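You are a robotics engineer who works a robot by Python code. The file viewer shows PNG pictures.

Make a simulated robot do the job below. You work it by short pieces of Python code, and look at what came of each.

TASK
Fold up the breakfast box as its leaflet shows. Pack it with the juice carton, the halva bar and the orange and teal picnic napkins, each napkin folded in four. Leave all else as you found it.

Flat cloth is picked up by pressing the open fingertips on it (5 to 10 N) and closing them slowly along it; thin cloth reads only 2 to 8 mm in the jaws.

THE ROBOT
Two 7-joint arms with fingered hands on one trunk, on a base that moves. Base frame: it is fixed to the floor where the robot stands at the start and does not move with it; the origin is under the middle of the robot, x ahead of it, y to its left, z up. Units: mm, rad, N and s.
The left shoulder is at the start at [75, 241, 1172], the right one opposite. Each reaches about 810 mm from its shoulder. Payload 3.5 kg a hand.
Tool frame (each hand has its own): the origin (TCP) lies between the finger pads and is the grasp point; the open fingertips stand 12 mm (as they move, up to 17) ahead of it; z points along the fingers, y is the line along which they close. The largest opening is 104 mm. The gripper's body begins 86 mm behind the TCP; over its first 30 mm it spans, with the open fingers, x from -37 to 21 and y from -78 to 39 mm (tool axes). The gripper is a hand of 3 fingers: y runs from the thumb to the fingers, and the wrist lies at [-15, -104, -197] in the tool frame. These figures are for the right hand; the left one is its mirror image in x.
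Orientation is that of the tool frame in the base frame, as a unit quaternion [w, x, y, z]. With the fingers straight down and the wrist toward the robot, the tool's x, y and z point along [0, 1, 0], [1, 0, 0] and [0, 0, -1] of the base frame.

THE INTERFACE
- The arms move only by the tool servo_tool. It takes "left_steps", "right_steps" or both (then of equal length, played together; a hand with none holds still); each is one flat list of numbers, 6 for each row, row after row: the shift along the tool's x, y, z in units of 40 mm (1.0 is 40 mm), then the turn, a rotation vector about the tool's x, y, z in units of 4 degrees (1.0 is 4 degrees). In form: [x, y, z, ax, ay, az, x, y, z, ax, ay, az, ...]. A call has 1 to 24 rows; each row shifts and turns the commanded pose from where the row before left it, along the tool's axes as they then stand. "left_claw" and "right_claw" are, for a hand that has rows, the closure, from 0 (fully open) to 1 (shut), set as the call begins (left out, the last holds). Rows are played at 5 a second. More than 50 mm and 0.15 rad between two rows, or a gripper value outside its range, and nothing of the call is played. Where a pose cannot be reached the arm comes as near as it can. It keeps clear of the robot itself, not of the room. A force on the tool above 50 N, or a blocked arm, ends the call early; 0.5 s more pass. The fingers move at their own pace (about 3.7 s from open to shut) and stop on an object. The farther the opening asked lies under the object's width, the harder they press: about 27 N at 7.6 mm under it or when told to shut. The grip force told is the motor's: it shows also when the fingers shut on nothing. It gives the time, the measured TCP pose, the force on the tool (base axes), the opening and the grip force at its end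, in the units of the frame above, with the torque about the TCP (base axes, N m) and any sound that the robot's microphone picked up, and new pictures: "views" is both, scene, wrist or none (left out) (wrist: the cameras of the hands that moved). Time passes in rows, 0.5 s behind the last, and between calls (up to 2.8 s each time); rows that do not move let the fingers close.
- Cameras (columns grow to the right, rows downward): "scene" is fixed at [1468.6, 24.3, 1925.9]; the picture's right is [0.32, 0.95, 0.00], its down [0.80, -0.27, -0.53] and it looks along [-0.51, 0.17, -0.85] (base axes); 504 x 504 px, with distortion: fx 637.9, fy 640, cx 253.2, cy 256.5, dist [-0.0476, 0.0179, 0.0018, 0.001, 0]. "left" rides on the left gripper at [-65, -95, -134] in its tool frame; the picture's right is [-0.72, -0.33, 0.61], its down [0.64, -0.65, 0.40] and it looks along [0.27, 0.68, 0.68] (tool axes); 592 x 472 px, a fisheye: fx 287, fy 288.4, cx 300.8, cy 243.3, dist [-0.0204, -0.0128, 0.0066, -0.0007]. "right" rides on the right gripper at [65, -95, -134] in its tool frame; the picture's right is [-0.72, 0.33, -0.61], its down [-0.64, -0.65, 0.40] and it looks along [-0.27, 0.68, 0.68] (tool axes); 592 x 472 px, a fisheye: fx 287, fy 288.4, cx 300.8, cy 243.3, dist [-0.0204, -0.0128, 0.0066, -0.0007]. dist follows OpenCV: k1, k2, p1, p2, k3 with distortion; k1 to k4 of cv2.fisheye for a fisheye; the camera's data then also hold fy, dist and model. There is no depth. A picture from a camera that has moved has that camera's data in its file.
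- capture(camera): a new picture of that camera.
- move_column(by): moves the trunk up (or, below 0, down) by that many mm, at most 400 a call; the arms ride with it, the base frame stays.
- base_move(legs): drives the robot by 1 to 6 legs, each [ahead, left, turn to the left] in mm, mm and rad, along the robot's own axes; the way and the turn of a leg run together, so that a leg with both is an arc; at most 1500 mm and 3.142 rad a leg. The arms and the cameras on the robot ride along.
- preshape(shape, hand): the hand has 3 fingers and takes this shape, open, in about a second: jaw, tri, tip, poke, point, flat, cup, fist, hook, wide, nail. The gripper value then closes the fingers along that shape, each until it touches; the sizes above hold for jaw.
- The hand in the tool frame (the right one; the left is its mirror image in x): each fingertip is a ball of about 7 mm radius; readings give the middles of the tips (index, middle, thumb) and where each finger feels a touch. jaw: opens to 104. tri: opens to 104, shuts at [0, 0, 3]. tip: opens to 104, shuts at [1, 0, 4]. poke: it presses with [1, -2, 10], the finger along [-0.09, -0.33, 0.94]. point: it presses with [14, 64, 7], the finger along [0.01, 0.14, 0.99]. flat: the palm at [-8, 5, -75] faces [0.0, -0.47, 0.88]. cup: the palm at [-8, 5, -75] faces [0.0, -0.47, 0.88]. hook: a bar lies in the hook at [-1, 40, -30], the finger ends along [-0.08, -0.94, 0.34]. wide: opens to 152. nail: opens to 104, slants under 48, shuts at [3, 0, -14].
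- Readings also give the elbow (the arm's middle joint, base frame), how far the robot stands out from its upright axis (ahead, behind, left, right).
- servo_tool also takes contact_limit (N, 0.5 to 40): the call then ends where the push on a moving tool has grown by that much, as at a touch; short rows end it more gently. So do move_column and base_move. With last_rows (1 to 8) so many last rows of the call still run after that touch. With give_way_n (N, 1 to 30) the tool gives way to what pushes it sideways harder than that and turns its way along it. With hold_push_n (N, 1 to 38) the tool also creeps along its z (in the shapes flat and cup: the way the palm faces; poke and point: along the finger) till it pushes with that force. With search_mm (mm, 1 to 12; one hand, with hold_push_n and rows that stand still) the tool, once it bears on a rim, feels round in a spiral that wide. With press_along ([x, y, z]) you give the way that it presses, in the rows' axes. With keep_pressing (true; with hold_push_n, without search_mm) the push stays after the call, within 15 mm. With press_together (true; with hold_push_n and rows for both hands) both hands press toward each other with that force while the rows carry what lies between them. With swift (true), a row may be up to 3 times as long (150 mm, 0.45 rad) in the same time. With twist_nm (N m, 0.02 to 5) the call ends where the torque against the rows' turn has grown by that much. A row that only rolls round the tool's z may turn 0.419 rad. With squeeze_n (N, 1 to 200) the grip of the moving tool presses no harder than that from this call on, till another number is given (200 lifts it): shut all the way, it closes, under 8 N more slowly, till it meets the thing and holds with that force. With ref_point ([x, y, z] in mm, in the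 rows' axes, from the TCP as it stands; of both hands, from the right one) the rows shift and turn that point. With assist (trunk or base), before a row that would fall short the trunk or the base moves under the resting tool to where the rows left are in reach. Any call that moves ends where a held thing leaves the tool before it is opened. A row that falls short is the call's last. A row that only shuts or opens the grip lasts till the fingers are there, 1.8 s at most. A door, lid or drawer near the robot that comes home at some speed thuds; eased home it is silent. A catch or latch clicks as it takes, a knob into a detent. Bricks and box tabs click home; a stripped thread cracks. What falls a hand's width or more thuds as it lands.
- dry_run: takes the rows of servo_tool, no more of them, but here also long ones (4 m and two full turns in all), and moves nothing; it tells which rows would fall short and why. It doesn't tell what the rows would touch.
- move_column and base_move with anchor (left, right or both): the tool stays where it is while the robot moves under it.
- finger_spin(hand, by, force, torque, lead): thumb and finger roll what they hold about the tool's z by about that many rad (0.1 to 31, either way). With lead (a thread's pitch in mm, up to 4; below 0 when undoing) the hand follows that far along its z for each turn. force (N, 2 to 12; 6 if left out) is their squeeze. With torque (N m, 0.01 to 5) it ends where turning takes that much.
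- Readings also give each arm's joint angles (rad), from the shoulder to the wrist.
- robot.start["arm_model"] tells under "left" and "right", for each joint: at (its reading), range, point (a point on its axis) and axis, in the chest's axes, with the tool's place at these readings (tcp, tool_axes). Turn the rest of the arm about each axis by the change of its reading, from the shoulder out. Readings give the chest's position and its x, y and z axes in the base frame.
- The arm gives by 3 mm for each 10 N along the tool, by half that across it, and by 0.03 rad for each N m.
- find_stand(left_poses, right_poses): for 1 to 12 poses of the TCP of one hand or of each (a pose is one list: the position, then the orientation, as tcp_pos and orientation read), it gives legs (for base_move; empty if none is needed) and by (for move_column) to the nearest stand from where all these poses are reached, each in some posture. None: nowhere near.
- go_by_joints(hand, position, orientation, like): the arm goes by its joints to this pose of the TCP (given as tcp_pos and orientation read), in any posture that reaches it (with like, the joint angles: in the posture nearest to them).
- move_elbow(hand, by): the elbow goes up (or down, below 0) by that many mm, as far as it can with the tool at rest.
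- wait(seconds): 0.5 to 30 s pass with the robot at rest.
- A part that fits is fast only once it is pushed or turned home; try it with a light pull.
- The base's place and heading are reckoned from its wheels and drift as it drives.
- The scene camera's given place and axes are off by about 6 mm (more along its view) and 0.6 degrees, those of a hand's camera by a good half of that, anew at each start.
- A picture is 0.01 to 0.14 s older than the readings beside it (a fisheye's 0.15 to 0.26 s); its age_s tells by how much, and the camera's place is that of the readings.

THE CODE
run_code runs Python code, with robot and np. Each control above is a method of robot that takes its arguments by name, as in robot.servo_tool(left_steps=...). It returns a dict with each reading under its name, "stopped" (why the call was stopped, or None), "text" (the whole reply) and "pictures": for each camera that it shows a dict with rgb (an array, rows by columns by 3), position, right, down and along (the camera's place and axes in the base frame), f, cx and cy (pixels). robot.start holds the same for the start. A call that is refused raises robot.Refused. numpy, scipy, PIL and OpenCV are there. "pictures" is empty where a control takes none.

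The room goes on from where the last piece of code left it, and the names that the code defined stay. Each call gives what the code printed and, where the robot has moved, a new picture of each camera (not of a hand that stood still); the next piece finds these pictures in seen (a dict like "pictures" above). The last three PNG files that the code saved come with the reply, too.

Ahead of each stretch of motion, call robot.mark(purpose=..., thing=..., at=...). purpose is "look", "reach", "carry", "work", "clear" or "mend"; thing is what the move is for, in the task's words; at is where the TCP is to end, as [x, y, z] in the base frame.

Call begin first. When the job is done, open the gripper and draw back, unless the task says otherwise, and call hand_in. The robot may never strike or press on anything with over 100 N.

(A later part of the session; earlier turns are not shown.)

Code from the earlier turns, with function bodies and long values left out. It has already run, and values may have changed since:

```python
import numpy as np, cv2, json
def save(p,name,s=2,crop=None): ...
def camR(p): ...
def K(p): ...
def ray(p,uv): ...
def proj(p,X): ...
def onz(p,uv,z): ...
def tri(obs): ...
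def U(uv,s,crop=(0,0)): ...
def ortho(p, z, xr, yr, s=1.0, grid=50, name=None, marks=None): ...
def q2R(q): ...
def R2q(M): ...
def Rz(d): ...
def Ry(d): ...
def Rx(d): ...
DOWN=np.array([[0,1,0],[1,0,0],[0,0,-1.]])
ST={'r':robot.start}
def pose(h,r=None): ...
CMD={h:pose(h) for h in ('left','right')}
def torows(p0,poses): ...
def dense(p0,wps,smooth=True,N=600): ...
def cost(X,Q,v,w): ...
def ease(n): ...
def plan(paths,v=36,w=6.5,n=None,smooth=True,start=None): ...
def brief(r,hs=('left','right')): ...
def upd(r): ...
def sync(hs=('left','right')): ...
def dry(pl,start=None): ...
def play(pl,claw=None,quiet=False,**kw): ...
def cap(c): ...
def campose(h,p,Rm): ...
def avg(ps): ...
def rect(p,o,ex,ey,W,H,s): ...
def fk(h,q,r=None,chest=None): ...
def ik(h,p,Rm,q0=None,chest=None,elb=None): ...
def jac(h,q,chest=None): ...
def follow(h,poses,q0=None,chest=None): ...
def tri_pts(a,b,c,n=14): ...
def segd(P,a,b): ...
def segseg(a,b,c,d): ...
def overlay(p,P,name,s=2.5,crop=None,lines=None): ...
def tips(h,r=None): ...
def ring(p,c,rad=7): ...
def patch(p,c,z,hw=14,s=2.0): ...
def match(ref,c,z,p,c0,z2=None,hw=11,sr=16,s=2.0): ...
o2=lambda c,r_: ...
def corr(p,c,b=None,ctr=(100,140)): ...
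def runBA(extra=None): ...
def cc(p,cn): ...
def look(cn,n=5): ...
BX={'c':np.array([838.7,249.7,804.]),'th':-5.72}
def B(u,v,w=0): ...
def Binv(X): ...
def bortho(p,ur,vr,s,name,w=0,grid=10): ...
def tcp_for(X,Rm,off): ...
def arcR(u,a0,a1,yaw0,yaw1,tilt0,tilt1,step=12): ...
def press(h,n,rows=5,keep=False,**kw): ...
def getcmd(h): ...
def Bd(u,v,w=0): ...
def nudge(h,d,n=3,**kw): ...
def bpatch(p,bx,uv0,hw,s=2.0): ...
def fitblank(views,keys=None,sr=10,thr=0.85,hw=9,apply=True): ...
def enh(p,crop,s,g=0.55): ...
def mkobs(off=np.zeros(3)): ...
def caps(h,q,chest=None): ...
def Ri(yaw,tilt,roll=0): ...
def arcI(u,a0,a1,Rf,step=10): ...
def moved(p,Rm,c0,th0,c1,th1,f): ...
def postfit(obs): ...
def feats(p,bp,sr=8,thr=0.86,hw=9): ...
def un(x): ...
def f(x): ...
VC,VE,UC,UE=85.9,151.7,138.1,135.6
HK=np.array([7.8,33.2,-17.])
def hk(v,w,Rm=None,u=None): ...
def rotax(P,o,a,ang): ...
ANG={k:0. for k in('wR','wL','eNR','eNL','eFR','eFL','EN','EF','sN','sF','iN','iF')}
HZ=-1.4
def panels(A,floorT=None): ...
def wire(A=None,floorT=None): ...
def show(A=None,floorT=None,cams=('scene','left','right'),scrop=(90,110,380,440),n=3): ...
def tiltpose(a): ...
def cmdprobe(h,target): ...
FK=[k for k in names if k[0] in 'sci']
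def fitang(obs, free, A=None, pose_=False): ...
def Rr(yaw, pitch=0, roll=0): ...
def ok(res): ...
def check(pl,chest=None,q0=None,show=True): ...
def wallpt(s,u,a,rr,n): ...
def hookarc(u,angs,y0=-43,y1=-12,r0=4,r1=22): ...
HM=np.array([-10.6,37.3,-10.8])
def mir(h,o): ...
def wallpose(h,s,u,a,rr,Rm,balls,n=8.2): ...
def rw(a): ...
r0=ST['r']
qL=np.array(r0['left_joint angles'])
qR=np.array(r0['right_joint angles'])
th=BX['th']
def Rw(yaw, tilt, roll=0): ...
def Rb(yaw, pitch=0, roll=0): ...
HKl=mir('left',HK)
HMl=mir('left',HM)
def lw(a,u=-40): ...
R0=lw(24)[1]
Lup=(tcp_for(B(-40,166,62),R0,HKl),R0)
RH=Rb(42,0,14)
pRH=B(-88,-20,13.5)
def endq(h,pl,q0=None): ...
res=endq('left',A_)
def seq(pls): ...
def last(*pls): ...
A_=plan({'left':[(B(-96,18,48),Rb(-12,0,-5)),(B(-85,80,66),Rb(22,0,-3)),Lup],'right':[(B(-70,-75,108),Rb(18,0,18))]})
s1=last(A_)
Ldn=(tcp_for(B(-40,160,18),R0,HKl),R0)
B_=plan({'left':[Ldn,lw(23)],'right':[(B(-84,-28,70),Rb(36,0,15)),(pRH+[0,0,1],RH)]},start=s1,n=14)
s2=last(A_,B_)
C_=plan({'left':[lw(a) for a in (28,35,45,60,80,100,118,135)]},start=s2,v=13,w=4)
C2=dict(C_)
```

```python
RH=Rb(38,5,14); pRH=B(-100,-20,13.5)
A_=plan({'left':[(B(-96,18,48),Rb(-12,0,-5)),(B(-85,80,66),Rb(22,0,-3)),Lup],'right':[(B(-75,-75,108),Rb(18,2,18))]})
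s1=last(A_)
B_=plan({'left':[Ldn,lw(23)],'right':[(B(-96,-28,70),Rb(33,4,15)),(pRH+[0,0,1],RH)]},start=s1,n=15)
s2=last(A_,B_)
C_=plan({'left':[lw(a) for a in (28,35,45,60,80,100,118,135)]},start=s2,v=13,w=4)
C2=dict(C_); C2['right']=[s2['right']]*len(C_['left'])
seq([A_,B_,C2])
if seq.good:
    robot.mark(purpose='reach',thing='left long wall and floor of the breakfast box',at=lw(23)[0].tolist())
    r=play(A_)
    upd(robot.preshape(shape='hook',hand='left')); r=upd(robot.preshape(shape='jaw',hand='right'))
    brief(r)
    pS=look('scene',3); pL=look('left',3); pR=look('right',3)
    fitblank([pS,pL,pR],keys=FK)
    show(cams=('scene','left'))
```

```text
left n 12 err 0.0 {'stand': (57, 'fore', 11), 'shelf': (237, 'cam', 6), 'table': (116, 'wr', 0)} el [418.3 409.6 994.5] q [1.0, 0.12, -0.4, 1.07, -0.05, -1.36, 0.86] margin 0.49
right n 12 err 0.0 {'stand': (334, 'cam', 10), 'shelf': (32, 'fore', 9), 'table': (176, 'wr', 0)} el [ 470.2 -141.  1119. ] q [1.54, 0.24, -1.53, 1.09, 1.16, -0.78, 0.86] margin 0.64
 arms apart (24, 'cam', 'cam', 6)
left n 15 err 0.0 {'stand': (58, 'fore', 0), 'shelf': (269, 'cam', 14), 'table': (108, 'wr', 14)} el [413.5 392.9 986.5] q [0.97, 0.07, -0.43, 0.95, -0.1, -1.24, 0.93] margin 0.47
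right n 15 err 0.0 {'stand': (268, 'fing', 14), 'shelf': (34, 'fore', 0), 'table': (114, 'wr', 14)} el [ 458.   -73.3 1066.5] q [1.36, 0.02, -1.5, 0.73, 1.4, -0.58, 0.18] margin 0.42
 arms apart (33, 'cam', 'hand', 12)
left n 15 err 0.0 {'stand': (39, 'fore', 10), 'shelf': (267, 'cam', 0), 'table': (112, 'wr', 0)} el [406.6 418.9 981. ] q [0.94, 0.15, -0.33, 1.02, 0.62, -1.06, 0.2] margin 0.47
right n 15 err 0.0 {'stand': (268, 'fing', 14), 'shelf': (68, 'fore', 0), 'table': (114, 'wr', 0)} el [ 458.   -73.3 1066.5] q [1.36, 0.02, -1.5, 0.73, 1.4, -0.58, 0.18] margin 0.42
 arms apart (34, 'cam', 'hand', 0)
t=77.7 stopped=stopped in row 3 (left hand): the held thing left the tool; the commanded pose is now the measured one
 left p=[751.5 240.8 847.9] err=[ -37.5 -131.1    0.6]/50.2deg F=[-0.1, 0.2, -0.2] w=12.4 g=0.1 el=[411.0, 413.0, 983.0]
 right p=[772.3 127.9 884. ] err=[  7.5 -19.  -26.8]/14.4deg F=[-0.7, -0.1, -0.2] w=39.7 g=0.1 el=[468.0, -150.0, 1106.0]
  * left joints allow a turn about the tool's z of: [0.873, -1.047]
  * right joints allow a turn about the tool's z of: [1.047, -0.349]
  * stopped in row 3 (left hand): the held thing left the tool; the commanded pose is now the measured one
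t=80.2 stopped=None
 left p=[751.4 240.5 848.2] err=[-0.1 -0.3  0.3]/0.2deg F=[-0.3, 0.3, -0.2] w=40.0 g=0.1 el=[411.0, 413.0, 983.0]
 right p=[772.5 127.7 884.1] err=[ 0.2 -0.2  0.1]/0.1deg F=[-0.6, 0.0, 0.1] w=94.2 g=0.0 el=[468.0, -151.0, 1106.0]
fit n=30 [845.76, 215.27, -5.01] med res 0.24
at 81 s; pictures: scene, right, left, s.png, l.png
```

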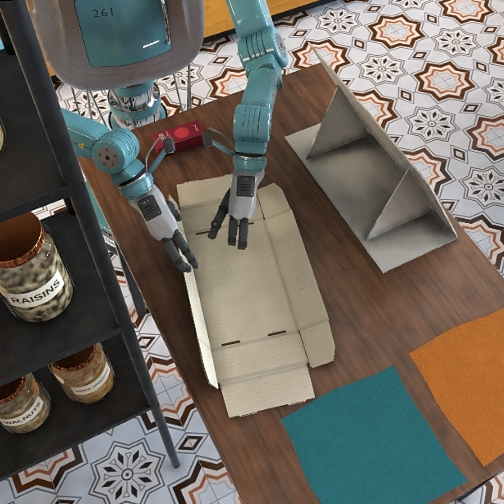

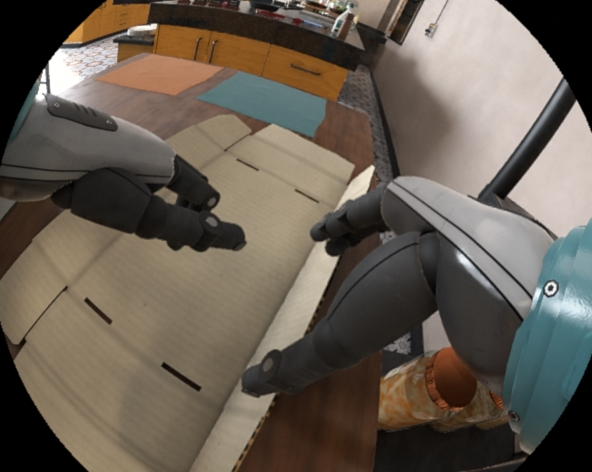

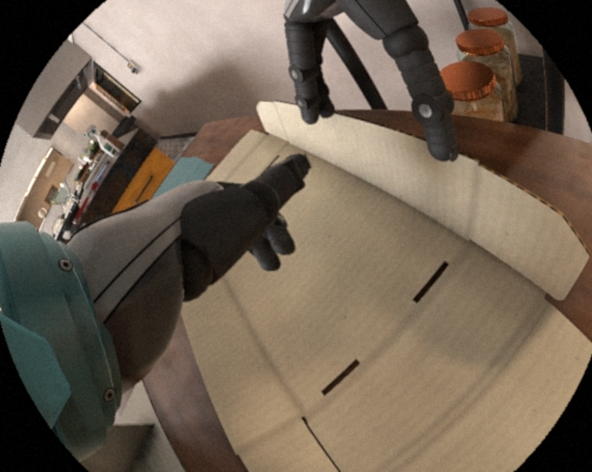

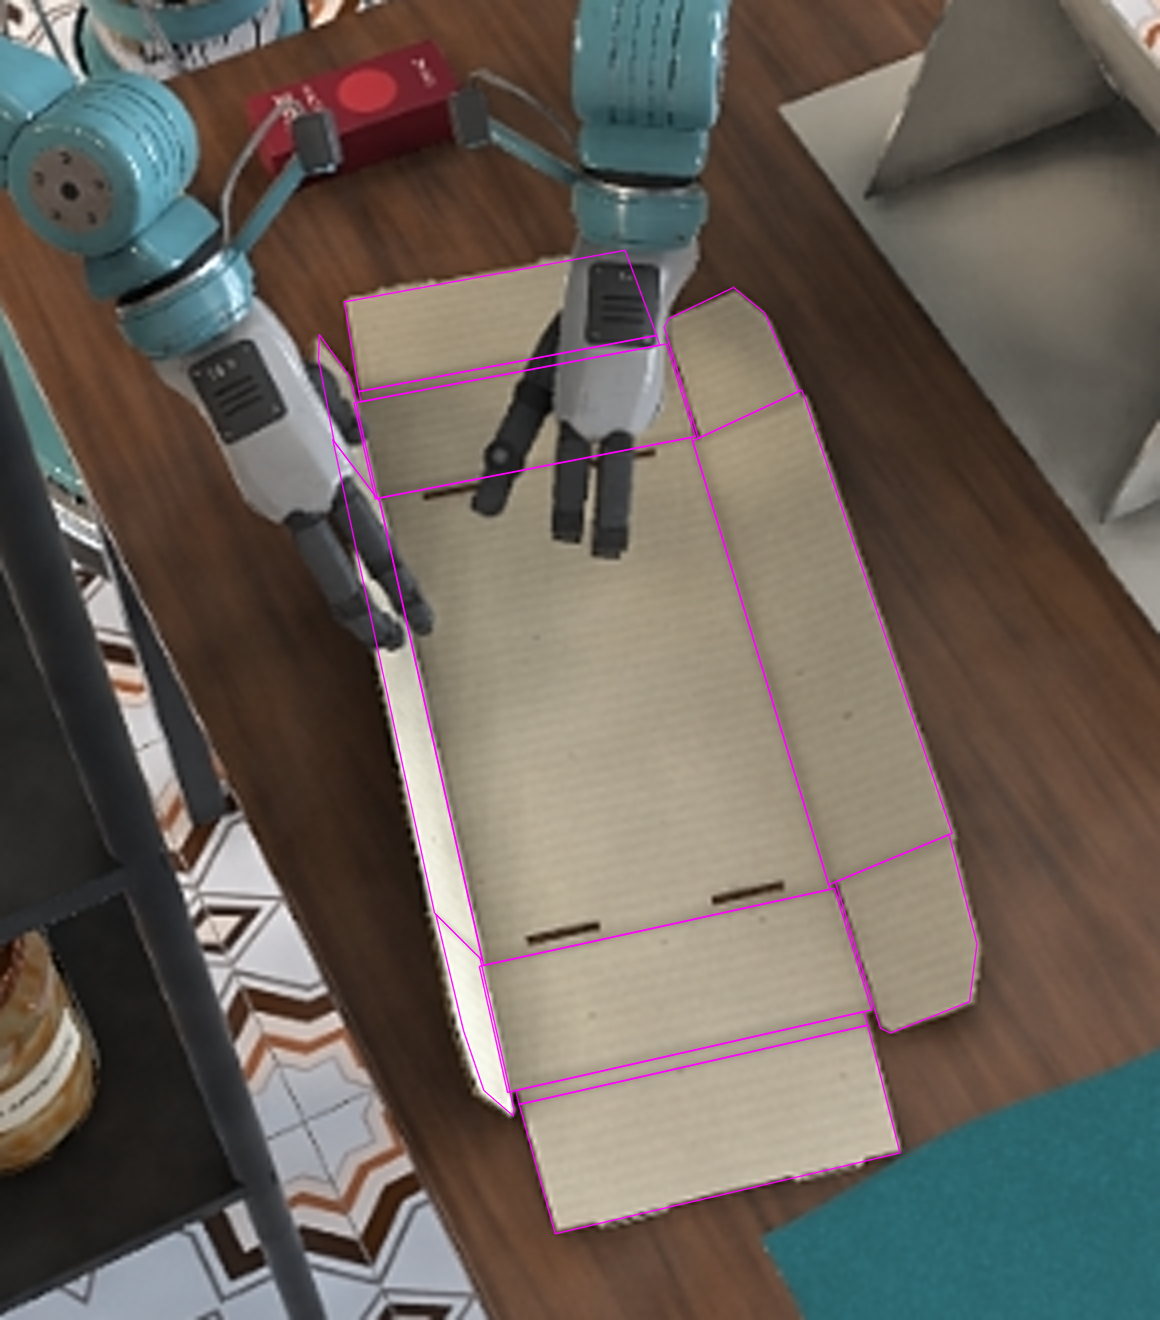

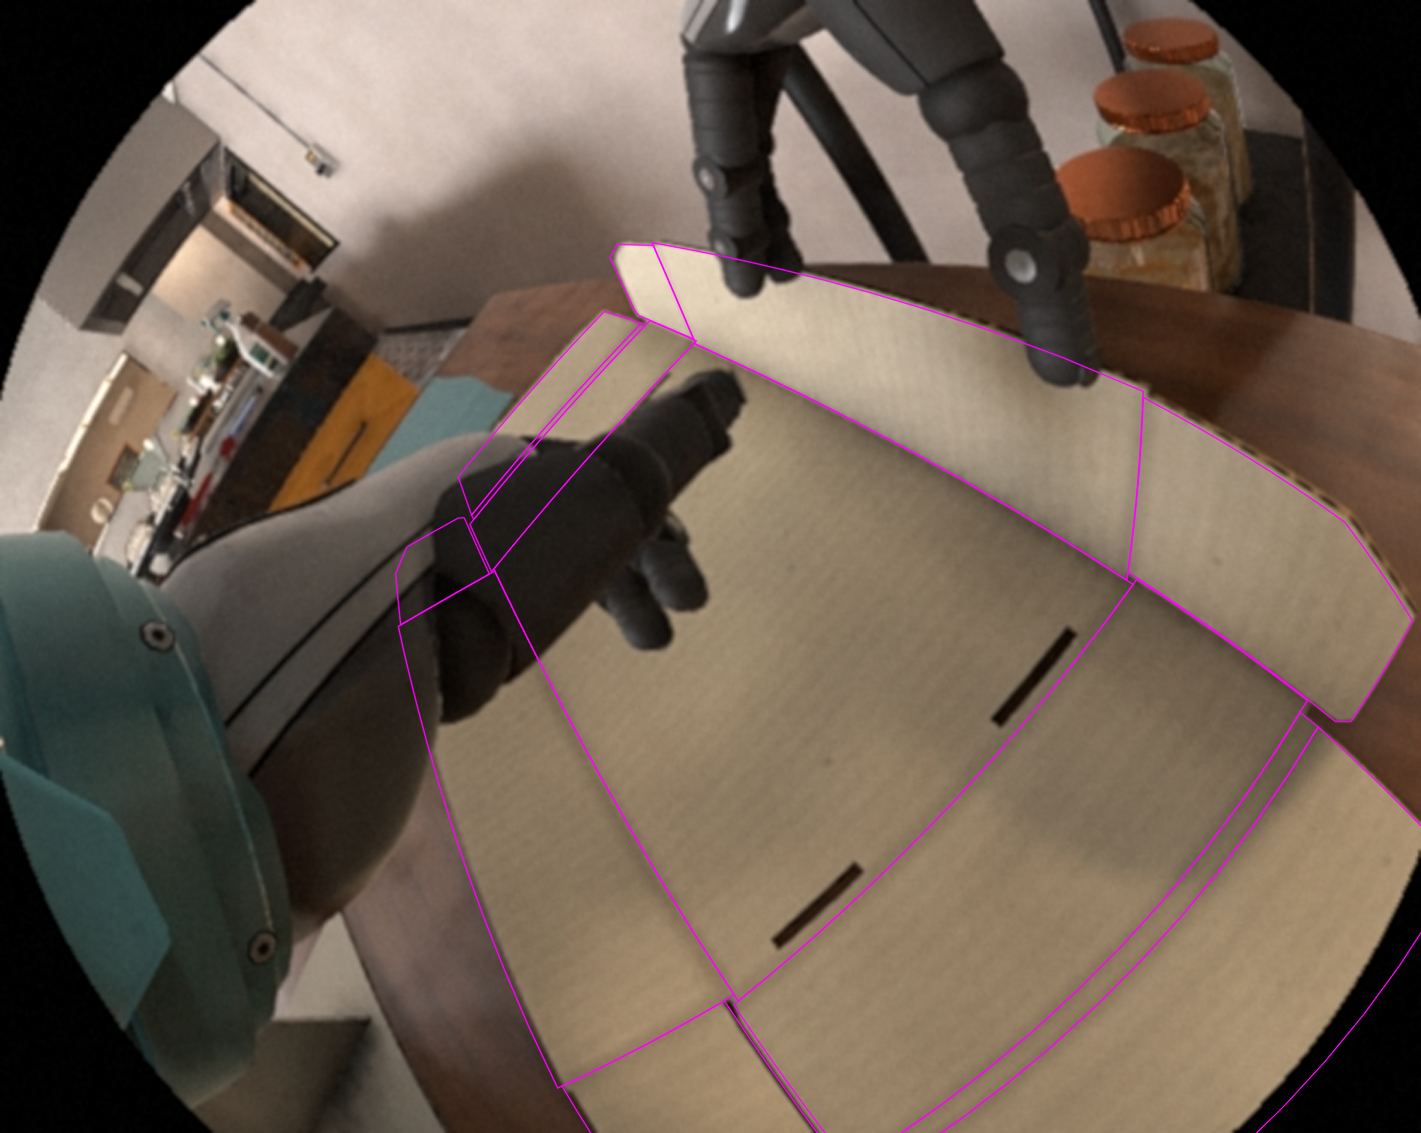

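```python
sync()
RH=Rb(38,5,14); pRH=B(-100,-20,13.5); R0=lw(24)[1]
Lup=(tcp_for(B(-40,160,56),R0,HKl),R0); Ldn=(tcp_for(B(-40,160,20),R0,HKl),R0)
B_=plan({'left':[(B(-82,90,58),Rb(24,0,-3)),Lup,Ldn,lw(23)],'right':[(B(-82,-62,96),Rb(16,2,19)),(B(-96,-28,66),Rb(33,4,15)),(pRH+[0,0,1],RH)]},n=18)
s2=last(B_)
C_=plan({'left':[lw(a) for a in (28,35,45,60,80,100,118,134)]},start=s2,v=13,w=4)
C2=dict(C_); C2['right']=[s2['right']]*len(C_['left'])
seq([B_,C2])
for p,Rm in B_['right'][:12:2]: print([Binv(p+Rm@np.array(b)).round(0).tolist() for b in ([-11,59,4],[0,-60,2])])
for p,Rm in B_['left'][6::2]: print([Binv(p+Rm@np.array(b)).round(0).tolist() for b in (HKl,HMl,[-49.6,48,-42])])
```

```text
left n 18 err 0.0 {'stand': (58, 'fore', 13), 'shelf': (237, 'cam', 5), 'table': (108, 'wr', 17)} el [414.8 398.8 985.7] q [0.97, 0.09, -0.47, 0.97, -0.07, -1.25, 0.96] margin 0.49
right n 18 err 0.0 {'stand': (267, 'fing', 17), 'shelf': (34, 'fore', 0), 'table': (114, 'wr', 17)} el [ 461.4  -77.1 1068.6] q [1.37, 0.03, -1.54, 0.76, 1.41, -0.57, 0.21] margin 0.43
 arms apart (10, 'cam', 'cam', 7)
left n 15 err 0.0 {'stand': (35, 'fore', 11), 'shelf': (267, 'cam', 0), 'table': (112, 'wr', 0)} el [407.5 426.1 980.8] q [0.94, 0.18, -0.37, 1.04, 0.65, -1.05, 0.23] margin 0.49
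right n 15 err 0.0 {'stand': (267, 'fing', 0), 'shelf': (67, 'fore', 0), 'table': (114, 'wr', 0)} el [ 461.4  -77.1 1068.6] q [1.37, 0.03, -1.54, 0.76, 1.41, -0.57, 0.21] margin 0.43
 arms apart (34, 'cam', 'hand', 0)
[[-7.0, -95.0, 77.0], [-127.0, -95.0, 81.0]]
[[-13.0, -79.0, 85.0], [-133.0, -88.0, 88.0]]
[[-20.0, -63.0, 90.0], [-138.0, -80.0, 92.0]]
[[-25.0, -47.0, 90.0], [-142.0, -74.0, 91.0]]
[[-30.0, -32.0, 86.0], [-144.0, -69.0, 85.0]]
[[-35.0, -19.0, 78.0], [-146.0, -64.0, 76.0]]
[[-56.0, 50.0, 75.0], [-55.0, 68.0, 68.0], [-35.0, 12.0, 102.0]]
[[-52.0, 73.0, 75.0], [-54.0, 92.0, 68.0], [-26.0, 39.0, 103.0]]
[[-49.0, 99.0, 75.0], [-52.0, 117.0, 68.0], [-18.0, 68.0, 102.0]]
[[-44.0, 133.0, 70.0], [-50.0, 151.0, 63.0], [-10.0, 107.0, 97.0]]
[[-40.0, 160.0, 46.0], [-48.0, 177.0, 38.0], [-4.0, 137.0, 74.0]]
[[-40.0, 151.0, 16.0], [-48.0, 168.0, 8.0], [-4.0, 128.0, 43.0]]
at 81 s; pictures: none, as the robot has not moved
```

```python
pl_l=plan({'left':[(B(-80,90,58),Rb(22,0,-3)),Lup,Ldn,lw(23)]},n=15)['left']
pl_r=plan({'right':[(B(-84,-68,96),Rb(22,2,21)),(B(-96,-30,66),Rb(34,4,16)),(pRH+[0,0,1],RH)]},n=16)['right']
B_={'left':pl_l+[pl_l[-1]]*2,'right':[CMD['right']]+pl_r}
seq([B_])
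if seq.good:
    robot.mark(purpose='reach',thing='left long wall and floor of the breakfast box',at=lw(23)[0].tolist())
    r=play(B_,claw={'right':0.86})
    if not r['stopped']:
        robot.mark(purpose='work',thing='floor of the breakfast box',at=pRH.tolist())
        r=press('right',28,rows=5,keep=True)
    print(Binv(tips('left')[0]),[Binv(t) for t in tips('right')])
    show(cams=('right','left'),n=2)
```

```text
left n 17 err 0.0 {'stand': (58, 'fore', 11), 'shelf': (243, 'cam', 4), 'table': (108, 'wr', 16)} el [414.9 398.9 985.8] q [0.97, 0.09, -0.47, 0.97, -0.07, -1.25, 0.96] margin 0.50
right n 17 err 0.0 {'stand': (267, 'fing', 16), 'shelf': (26, 'fore', 4), 'table': (114, 'wr', 16)} el [ 461.4  -77.1 1068.6] q [1.37, 0.03, -1.54, 0.76, 1.41, -0.57, 0.21] margin 0.43
 arms apart (29, 'cam', 'hand', 14)
t=85.0 stopped=None
 left p=[786.6 350.9 799.6] err=[-0.3  0.5 -0.1]/0.3deg F=[-0.1, 0.9, -0.2] w=39.7 g=0.0 el=[416.0, 404.0, 989.0]
 right p=[742.  203.4 819.6] err=[-2.4 -0.7  2.3]/0.2deg F=[-0.4, -0.3, 0.3] w=14.6 g=0.0 el=[460.0, -82.0, 1066.0]
  * left joints allow a turn about the tool's z of: [1.396, -0.524]
  * right joints allow a turn about the tool's z of: [0.0, 0.0]
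t=86.5 stopped=None
 left p=[784.9 350.  801. ] err=[-2.  -0.4  1.3]/0.1deg F=[0.3, 0.6, -0.4] w=40.0 g=0.0 el=[416.0, 403.0, 989.0]
 right p=[742.6 205.8 816.5] err=[-1.8  1.7 -0.8]/0.3deg F=[-6.3, -9.0, 26.7] w=16.4 g=0.1 el=[459.0, -71.0, 1065.0]
  * left_mean force: [0.22, 0.64, -0.31]
  * right_mean force: [-3.2, -5.94, 18.72]
  * right_still pressing with: 28
  * right_touch: [None, None, [-6.6, -17.4, 11.6]]
  * right joints allow a turn about the tool's z of: [0.0, 0.0]
[-41.6 143.   14.4] [array([-96.2,  -5.6,  13.1]), array([-84.3, -17.4,   9.8]), array([-114.7,  -27.6,    9.5])]
at 87 s; pictures: scene, right, left, r.png, l.png
```

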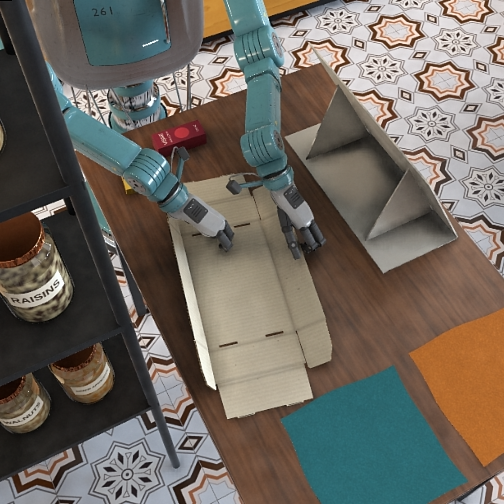

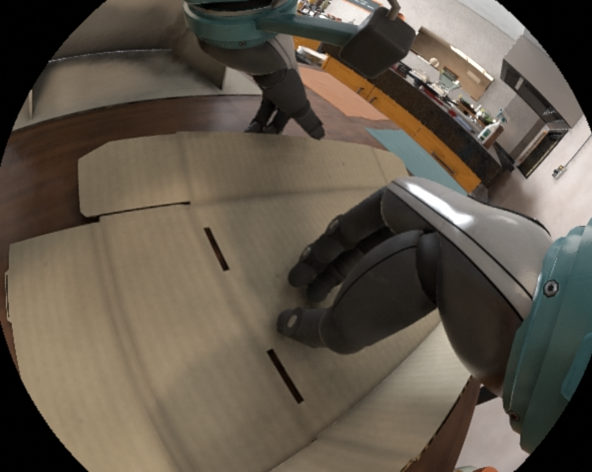

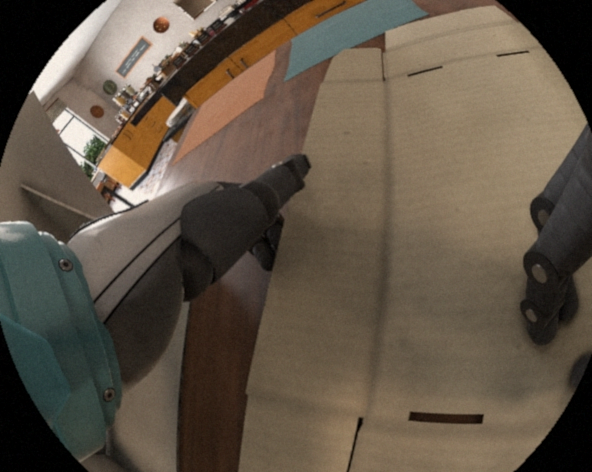

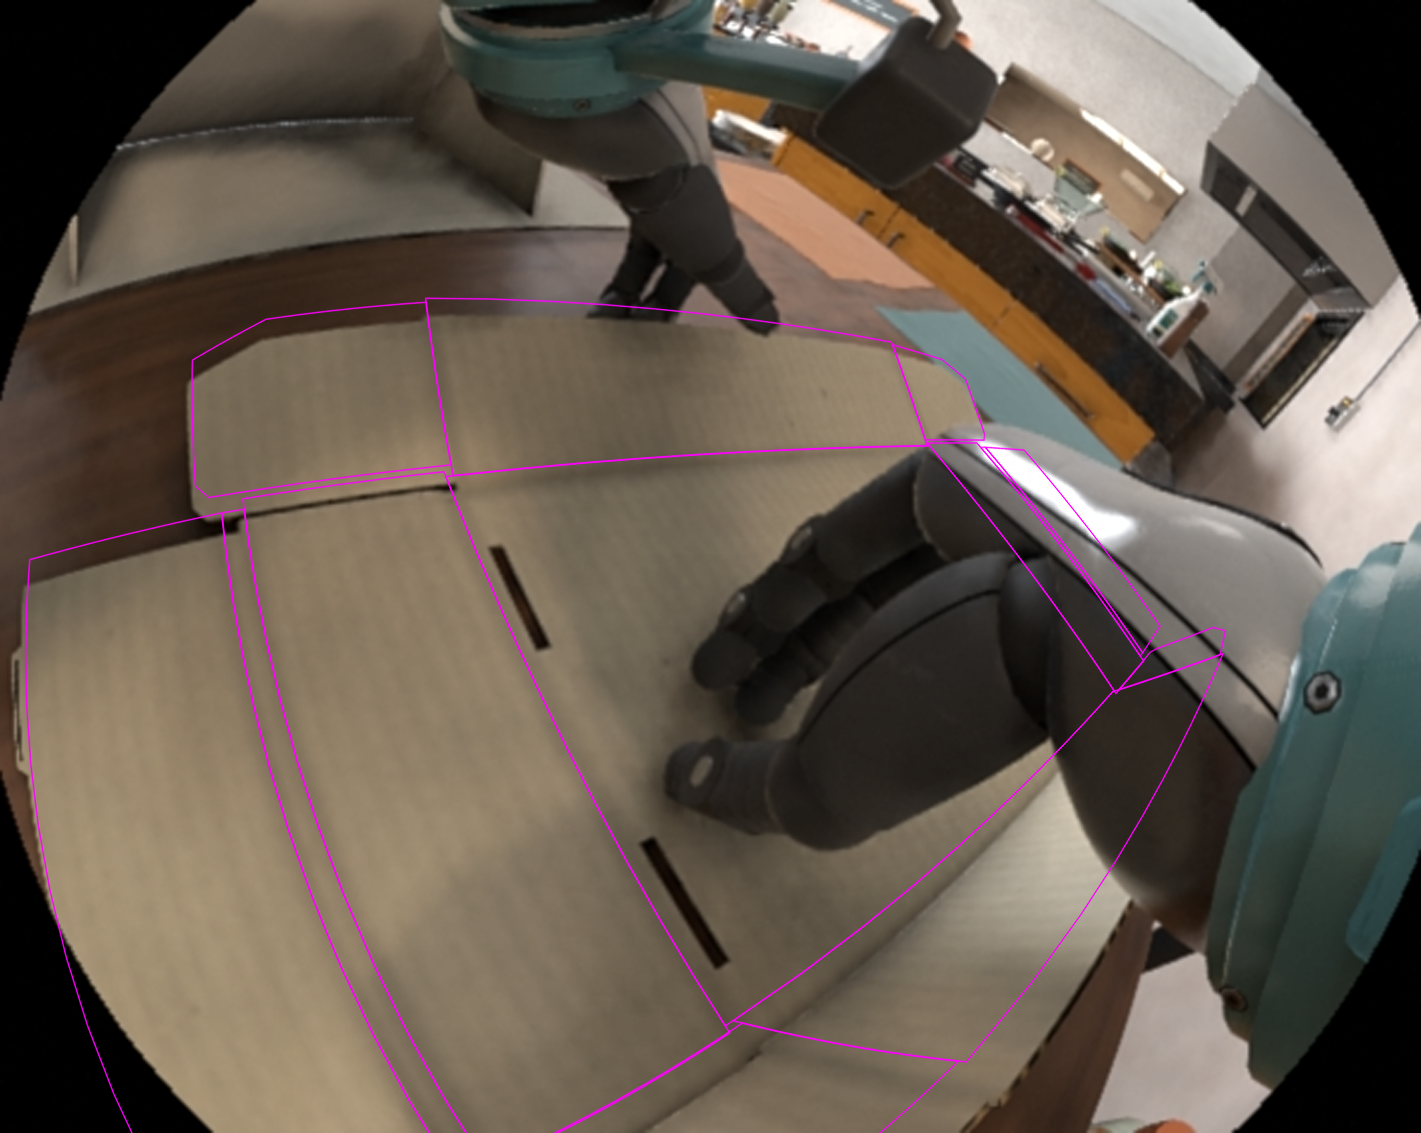

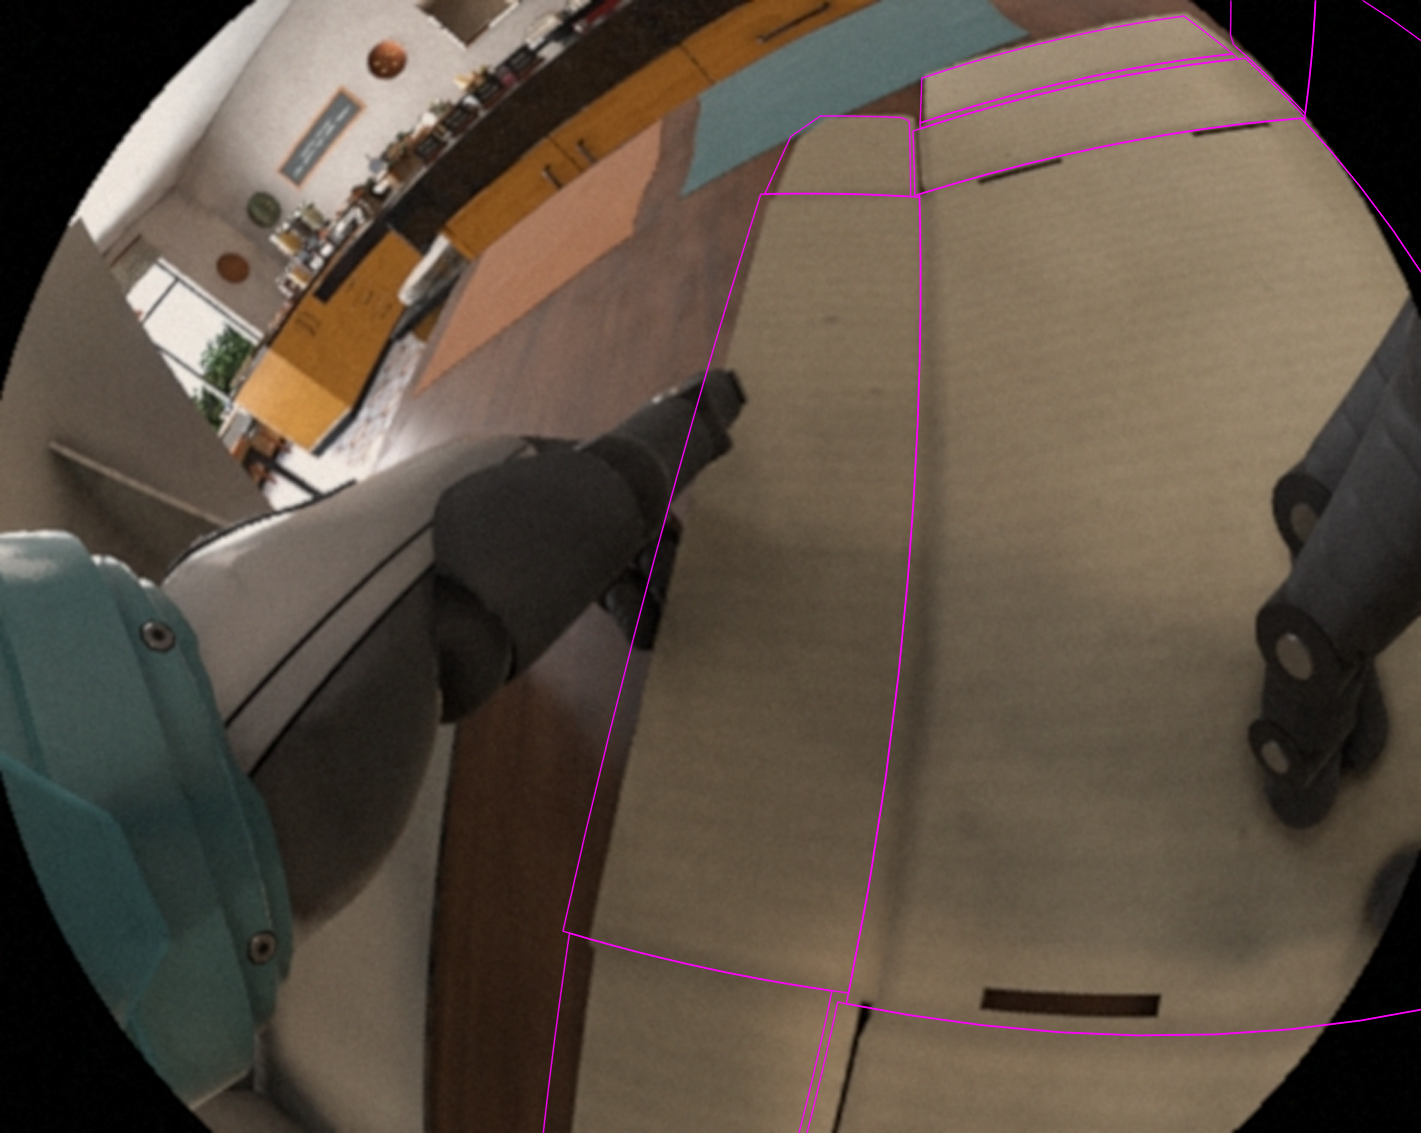

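```python
pS=look('scene',3); pL=look('left',3); pR=look('right',3)
fitblank([pS,pL,pR],keys=FK)
b=Binv(tips('left')[0]); print(b, np.hypot(b[1]-VC,b[2]-HZ), np.degrees(np.arctan2(b[2]-HZ,b[1]-VC)))
def lw(a,u=-41):
    f_=np.clip((a-28)/80,0,1)
    Rm=Rb(37+(0-37)*f_,0,-4+(-23+4)*f_)
    rr=np.interp(a,(22,28,35,50,80,120,135),(62,60,58,56,54,54,57))
    return (wallpose('left',1,u,a,rr,Rm,[HKl,HMl] if a>60 else [HKl]),Rm)
sync(('left',))
C_=plan({'left':[lw(a) for a in (28,35,45,60,80,100,118,135)]},v=13,w=4)
seq([C_]); print(len(C_['left']))
```

```text
fit n=24 [845.81, 208.7, -4.3] med res 0.29
[-40.3 150.   14.4] 66.04742612414897 13.813734874009524
left n 15 err 0.0 {'stand': (36, 'fore', 10), 'shelf': (262, 'cam', 1), 'table': (111, 'wr', 0)} el [406.2 426.3 984.2] q [0.95, 0.18, -0.43, 1.04, 0.66, -1.02, 0.28] margin 0.50
 arms apart (30, 'cam', 'hand', 0)
15
at 87 s; pictures: none, as the robot has not moved
```

```python
def lw(a,u=-41):
    f_=np.clip((a-28)/80,0,1)
    Rm=Rb(37+(0-37)*f_,0,-4+(-23+4)*f_)
    rr=np.interp(a,(22,28,35,50,80,120,135),(65,62.5,59.5,56.5,54,54,57))
    return (wallpose('left',1,u,a,rr,Rm,[HKl,HMl] if a>60 else [HKl]),Rm)
C_=plan({'left':[lw(a) for a in (28,35,45,60,80,100,118,137)]},v=13,w=4)
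seq([C_])
if seq.good:
    robot.mark(purpose='work',thing='left long wall of the breakfast box',at=lw(137)[0].tolist())
    r=play(C_)
    def wang(h,s):
        out=[]
        for t in tips(h)[:2]:
            b=Binv(t); dv=VC-s*b[1]; dw=b[2]-HZ; rr=np.hypot(dv,dw); out.append((round(180-np.degrees(np.arctan2(dw,dv))+np.degrees(np.arcsin(8.4/rr)),1),round(rr)))
        return out
    print(wang('left',1))
    for k in range(2):
        r=upd(robot.wait(seconds=1.5)); print(r['time_s'],r['left_wrist_force'],r.get('left_mean force'),wang('left',1))
```

```text
left n 15 err 0.0 {'stand': (36, 'fore', 10), 'shelf': (264, 'cam', 1), 'table': (112, 'wr', 0)} el [406.2 425.3 983.9] q [0.95, 0.18, -0.43, 1.03, 0.66, -1.02, 0.28] margin 0.51
 arms apart (31, 'cam', 'hand', 0)
t=90.0 stopped=None
 left p=[777.1 267.  830.2] err=[1.5 2.5 2.6]/0.3deg F=[-1.1, 5.0, 2.1] w=39.1 g=0.0 el=[409.0, 429.0, 983.0]
 right p=[745.1 207.5 814.6] err=[ 0.7  3.4 -2.7]/0.9deg F=[-0.1, -6.3, 25.9] w=13.3 g=0.1 el=[458.0, -71.0, 1062.0]
  * left_touch: [[-10.7, 25.5, -11.4], [6.2, 31.6, -2.7], None]
  * right_still pressing with: 28
  * right_touch: [None, [-14.3, 8.2, 9.1], [-2.0, -11.3, 11.5]]
  * left joints allow a turn about the tool's z of: [0.698, -1.222]
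[(np.float64(133.6), 59), (np.float64(132.3), 39)]
91.7 [-0.9, 3.5, 2.6] [-1.36, 4.47, 2.93] [(np.float64(134.5), 59), (np.float64(132.3), 40)]
93.2 [-0.5, 2.3, 4.1] [-0.46, 2.47, 3.32] [(np.float64(133.4), 59), (np.float64(132.4), 40)]
at 93 s; pictures: scene, right, left
```

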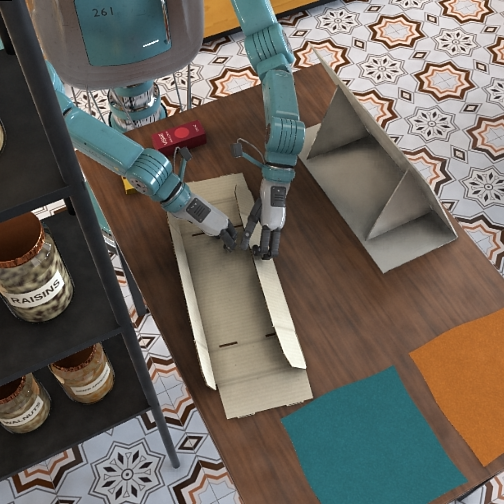

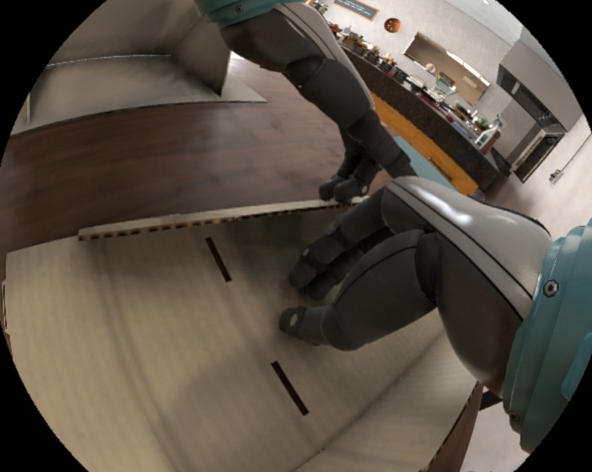

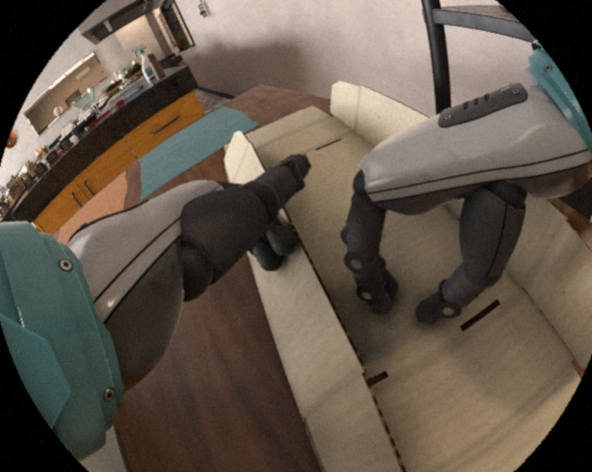

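```python
def earframe(s,e,a,aw):
    a=np.radians(a); aw=np.radians(aw)
    dw=np.array([0,s*np.cos(aw),np.sin(aw)]); nw=np.array([0,-s*np.sin(aw),np.cos(aw)]); U_=np.array([1.,0,0])
    de=e*np.cos(a)*U_+np.sin(a)*nw; ne=-e*np.sin(a)*U_+np.cos(a)*nw
    return np.array([e*UE,s*VC,HZ]),dw,de,ne
def earpose(s,e,a,aw,r,hh,Rm,balls,n=8.6):
    o,dw,de,ne=earframe(s,e,a,aw)
    X=B(*(o+hh*dw+r*de-n*ne)); nv=-Bd(*ne)
    p=X-Rm@balls[0]
    d=min((p+Rm@b-X)@nv for b in balls)
    return p-d*nv
def fingers(h,op):
    y=7+op/2; sl=np.interp(op,[0,104],[8,2])
    return [mir(h,b) for b in ([6,y,4],[-11,y,4],[6,y+sl,-15],[-11,y+sl,-15])]
def le(a,n=8.6,dz=0):
    Rm=Rb(np.interp(a,[0,60,138],[8,-2,-20]),8,np.interp(a,[0,138],[-5,-14]))
    aw=np.interp(a,[0,25,60,90,138],[72,82,80,72,66])
    return (earpose(1,-1,a,aw,np.interp(a,[0,90,138],[56,56,60]),44,Rm,fingers('left',50),n)+[0,0,dz],Rm)
Rm=Rb(3,4,-12)
D_=plan({'left':[lw(120),lw(104),lw(90),(tcp_for(B(-50,100,76),Rb(0,0,-18),HKl),Rb(0,0,-18)),(B(-150,112,100),Rb(8,6,-6))]},v=26,w=5)
s1=last(D_)
E_=plan({'left':[le(0,18,28),le(0,13)]+[le(a) for a in (10,25,45,65,85,105,122,138)]},v=15,w=4,start=s1)
seq([D_,E_]); print(len(E_['left']))
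for p,Rm in E_['left'][::3]: print([Binv(p+Rm@np.array(b)).round(0).tolist() for b in ([-6,32,4],[0,-33,2])])
```

```text
left n 10 err 0.0 {'stand': (8, 'fore', 6), 'shelf': (307, 'cam', 0), 'table': (108, 'up', 9)} el [365.  492.1 963.6] q [0.8, 0.41, -0.51, 1.76, 0.33, -1.44, 0.66] margin 0.56
 arms apart (43, 'fing', 'fing', 0)
left n 20 err 0.0 {'stand': (9, 'fore', 19), 'shelf': (306, 'fing', 17), 'table': (69, 'up', 11)} el [370.1 501.7 973.8] q [0.84, 0.45, -0.57, 1.48, 0.87, -1.07, 0.14] margin 0.46
 arms apart (33, 'fing', 'hand', 18)
20
[[-123.0, 112.0, 100.0], [-188.0, 108.0, 94.0]]
[[-161.0, 118.0, 92.0], [-226.0, 114.0, 85.0]]
[[-191.0, 121.0, 64.0], [-256.0, 117.0, 56.0]]
[[-193.0, 103.0, 40.0], [-258.0, 100.0, 32.0]]
[[-182.0, 60.0, 47.0], [-246.0, 64.0, 40.0]]
[[-146.0, 45.0, 59.0], [-209.0, 61.0, 51.0]]
[[-111.0, 49.0, 62.0], [-171.0, 74.0, 54.0]]
at 93 s; pictures: none, as the robot has not moved
```

```python
def le(a,n=8.6,dz=0):
    Rm=Rb(np.interp(a,[0,60,138],PY),PP,np.interp(a,[0,60,138],PR))
    aw=np.interp(a,[0,25,60,90,138],[72,82,80,72,66])
    return (earpose(1,-1,a,aw,np.interp(a,[0,90,138],[56,56,60]),44,Rm,fingers('left',50),n)+[0,0,dz],Rm)
for PY,PP,PR in [([22,5,-10],12,[0,-3,-8]),([22,5,-5],18,[0,-3,-8]),([30,10,0],15,[0,-5,-10])]:
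    D_=plan({'left':[lw(120),lw(104),(lw(90)[0],Rb(14,0,-14)),(tcp_for(B(-50,100,76),Rb(20,3,-10),HKl),Rb(20,3,-10)),(B(-150,105,100),Rb(PY[0],PP-3,0))]},v=26,w=5)
    s1=last(D_)
    E_=plan({'left':[le(0,18,28),le(0,13)]+[le(a) for a in (10,25,45,65,85,105,122,138)]},v=15,w=4,start=s1)
    print(PY,PP,PR); seq([D_,E_])
    for p,Rm in E_['left'][5::3]: print([Binv(p+Rm@np.array(b)).round(0).tolist() for b in ([-6,32,4],[0,-33,2])])
```

```text
[22, 5, -10] 12 [0, -3, -8]
left n 11 err 0.0 {'stand': (34, 'fore', 1), 'shelf': (258, 'cam', 8), 'table': (103, 'up', 10)} el [376.5 457.2 959.2] q [0.83, 0.3, -0.61, 1.75, 0.01, -1.62, 0.85] margin 0.39
 arms apart (34, 'cam', 'cam', 9)
left n 20 err 0.0 {'stand': (35, 'fore', 19), 'shelf': (265, 'cam', 0), 'table': (63, 'up', 10)} el [357.7 504.3 963.8] q [0.79, 0.47, -0.66, 1.65, 0.51, -1.05, 0.5] margin 0.35
 arms apart (35, 'fing', 'hand', 18)
[[-186.0, 122.0, 76.0], [-247.0, 103.0, 65.0]]
[[-192.0, 118.0, 35.0], [-253.0, 99.0, 23.0]]
[[-189.0, 72.0, 45.0], [-253.0, 63.0, 33.0]]
[[-161.0, 47.0, 53.0], [-225.0, 50.0, 41.0]]
[[-120.0, 47.0, 62.0], [-183.0, 59.0, 50.0]]
[22, 5, -5] 18 [0, -3, -8]
left n 11 err 0.0 {'stand': (33, 'fore', 1), 'shelf': (257, 'cam', 8), 'table': (94, 'up', 10)} el [364.5 461.9 950.1] q [0.78, 0.32, -0.64, 1.8, -0.09, -1.56, 0.9] margin 0.44
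 arms apart (25, 'cam', 'cam', 9)
left n 20 err 0.0 {'stand': (53, 'fore', 19), 'shelf': (265, 'cam', 0), 'table': (58, 'up', 9)} el [344.3 508.4 955. ] q [0.74, 0.49, -0.71, 1.72, 0.29, -0.98, 0.72] margin 0.42
 arms apart (29, 'cam', 'cam', 0)
[[-185.0, 122.0, 77.0], [-245.0, 105.0, 59.0]]
[[-192.0, 119.0, 36.0], [-252.0, 101.0, 18.0]]
[[-190.0, 74.0, 45.0], [-252.0, 65.0, 26.0]]
[[-161.0, 47.0, 53.0], [-224.0, 48.0, 34.0]]
[[-120.0, 47.0, 62.0], [-182.0, 54.0, 43.0]]
[30, 10, 0] 15 [0, -5, -10]
left n 12 err 0.0 {'stand': (34, 'fore', 1), 'shelf': (244, 'cam', 11), 'table': (100, 'up', 11)} el [377.4 442.8 955.6] q [0.83, 0.25, -0.65, 1.73, -0.14, -1.68, 0.97] margin 0.33
 arms apart (21, 'cam', 'cam', 11)
left n 20 err 0.0 {'stand': (58, 'fore', 19), 'shelf': (247, 'cam', 0), 'table': (58, 'up', 9)} el [349.1 496.7 952.4] q [0.74, 0.44, -0.69, 1.71, 0.26, -1.08, 0.78] margin 0.28
 arms apart (21, 'cam', 'cam', 0)
[[-187.0, 122.0, 74.0], [-245.0, 96.0, 59.0]]
[[-192.0, 115.0, 35.0], [-250.0, 89.0, 20.0]]
[[-189.0, 71.0, 45.0], [-250.0, 55.0, 30.0]]
[[-162.0, 47.0, 53.0], [-226.0, 42.0, 37.0]]
[[-120.0, 48.0, 61.0], [-183.0, 49.0, 46.0]]
at 93 s; pictures: none, as the robot has not moved
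```

```python
PY,PP,PR=[22,5,-10],12,[0,-3,-8]
D_=plan({'left':[lw(120),lw(104),(lw(90)[0],Rb(14,0,-14)),(tcp_for(B(-50,100,76),Rb(20,3,-10),HKl),Rb(20,3,-10)),(B(-175,112,102),Rb(PY[0],PP-3,0))]},v=26,w=5)
seq([D_])
if seq.good:
    robot.mark(purpose='reach',thing='near left ear of the breakfast box',at=le(0,13)[0].tolist())
    r=play(D_)
    if not r['stopped']:
        r=upd(robot.preshape(shape='jaw',hand='left'))
    pS=look('scene',3); pL=look('left',3); pR=look('right',3)
    fitblank([pS,pL,pR],keys=FK)
    ANG['wL']=70
    show()
```

```text
left n 12 err 0.0 {'stand': (34, 'fore', 1), 'shelf': (261, 'cam', 7), 'table': (96, 'up', 11)} el [362.4 470.6 951.6] q [0.77, 0.35, -0.6, 1.87, 0.01, -1.67, 0.86] margin 0.33
 arms apart (37, 'cam', 'cam', 8)
t=96.1 stopped=None
 left p=[680.4 334.2 904.1] err=[ 0.7  0.7 -0.7]/0.2deg F=[0.8, -0.2, -0.3] w=39.7 g=0.0 el=[363.0, 470.0, 950.0]
 right p=[746.1 211.  816.2] err=[ 1.7  6.9 -1.1]/1.1deg F=[6.0, -0.3, 27.2] w=17.4 g=0.0 el=[458.0, -68.0, 1063.0]
  * right_still pressing with: 28
  * right_touch: [None, [-15.2, 12.1, 10.6], [-5.1, -16.7, 11.3]]
  * left joints allow a turn about the tool's z of: [3.142, -1.396]
fit n=20 [845.81, 208.59, -4.36] med res 0.08
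at 97 s; pictures: scene, right, left, s.png, l.png, r.png
```

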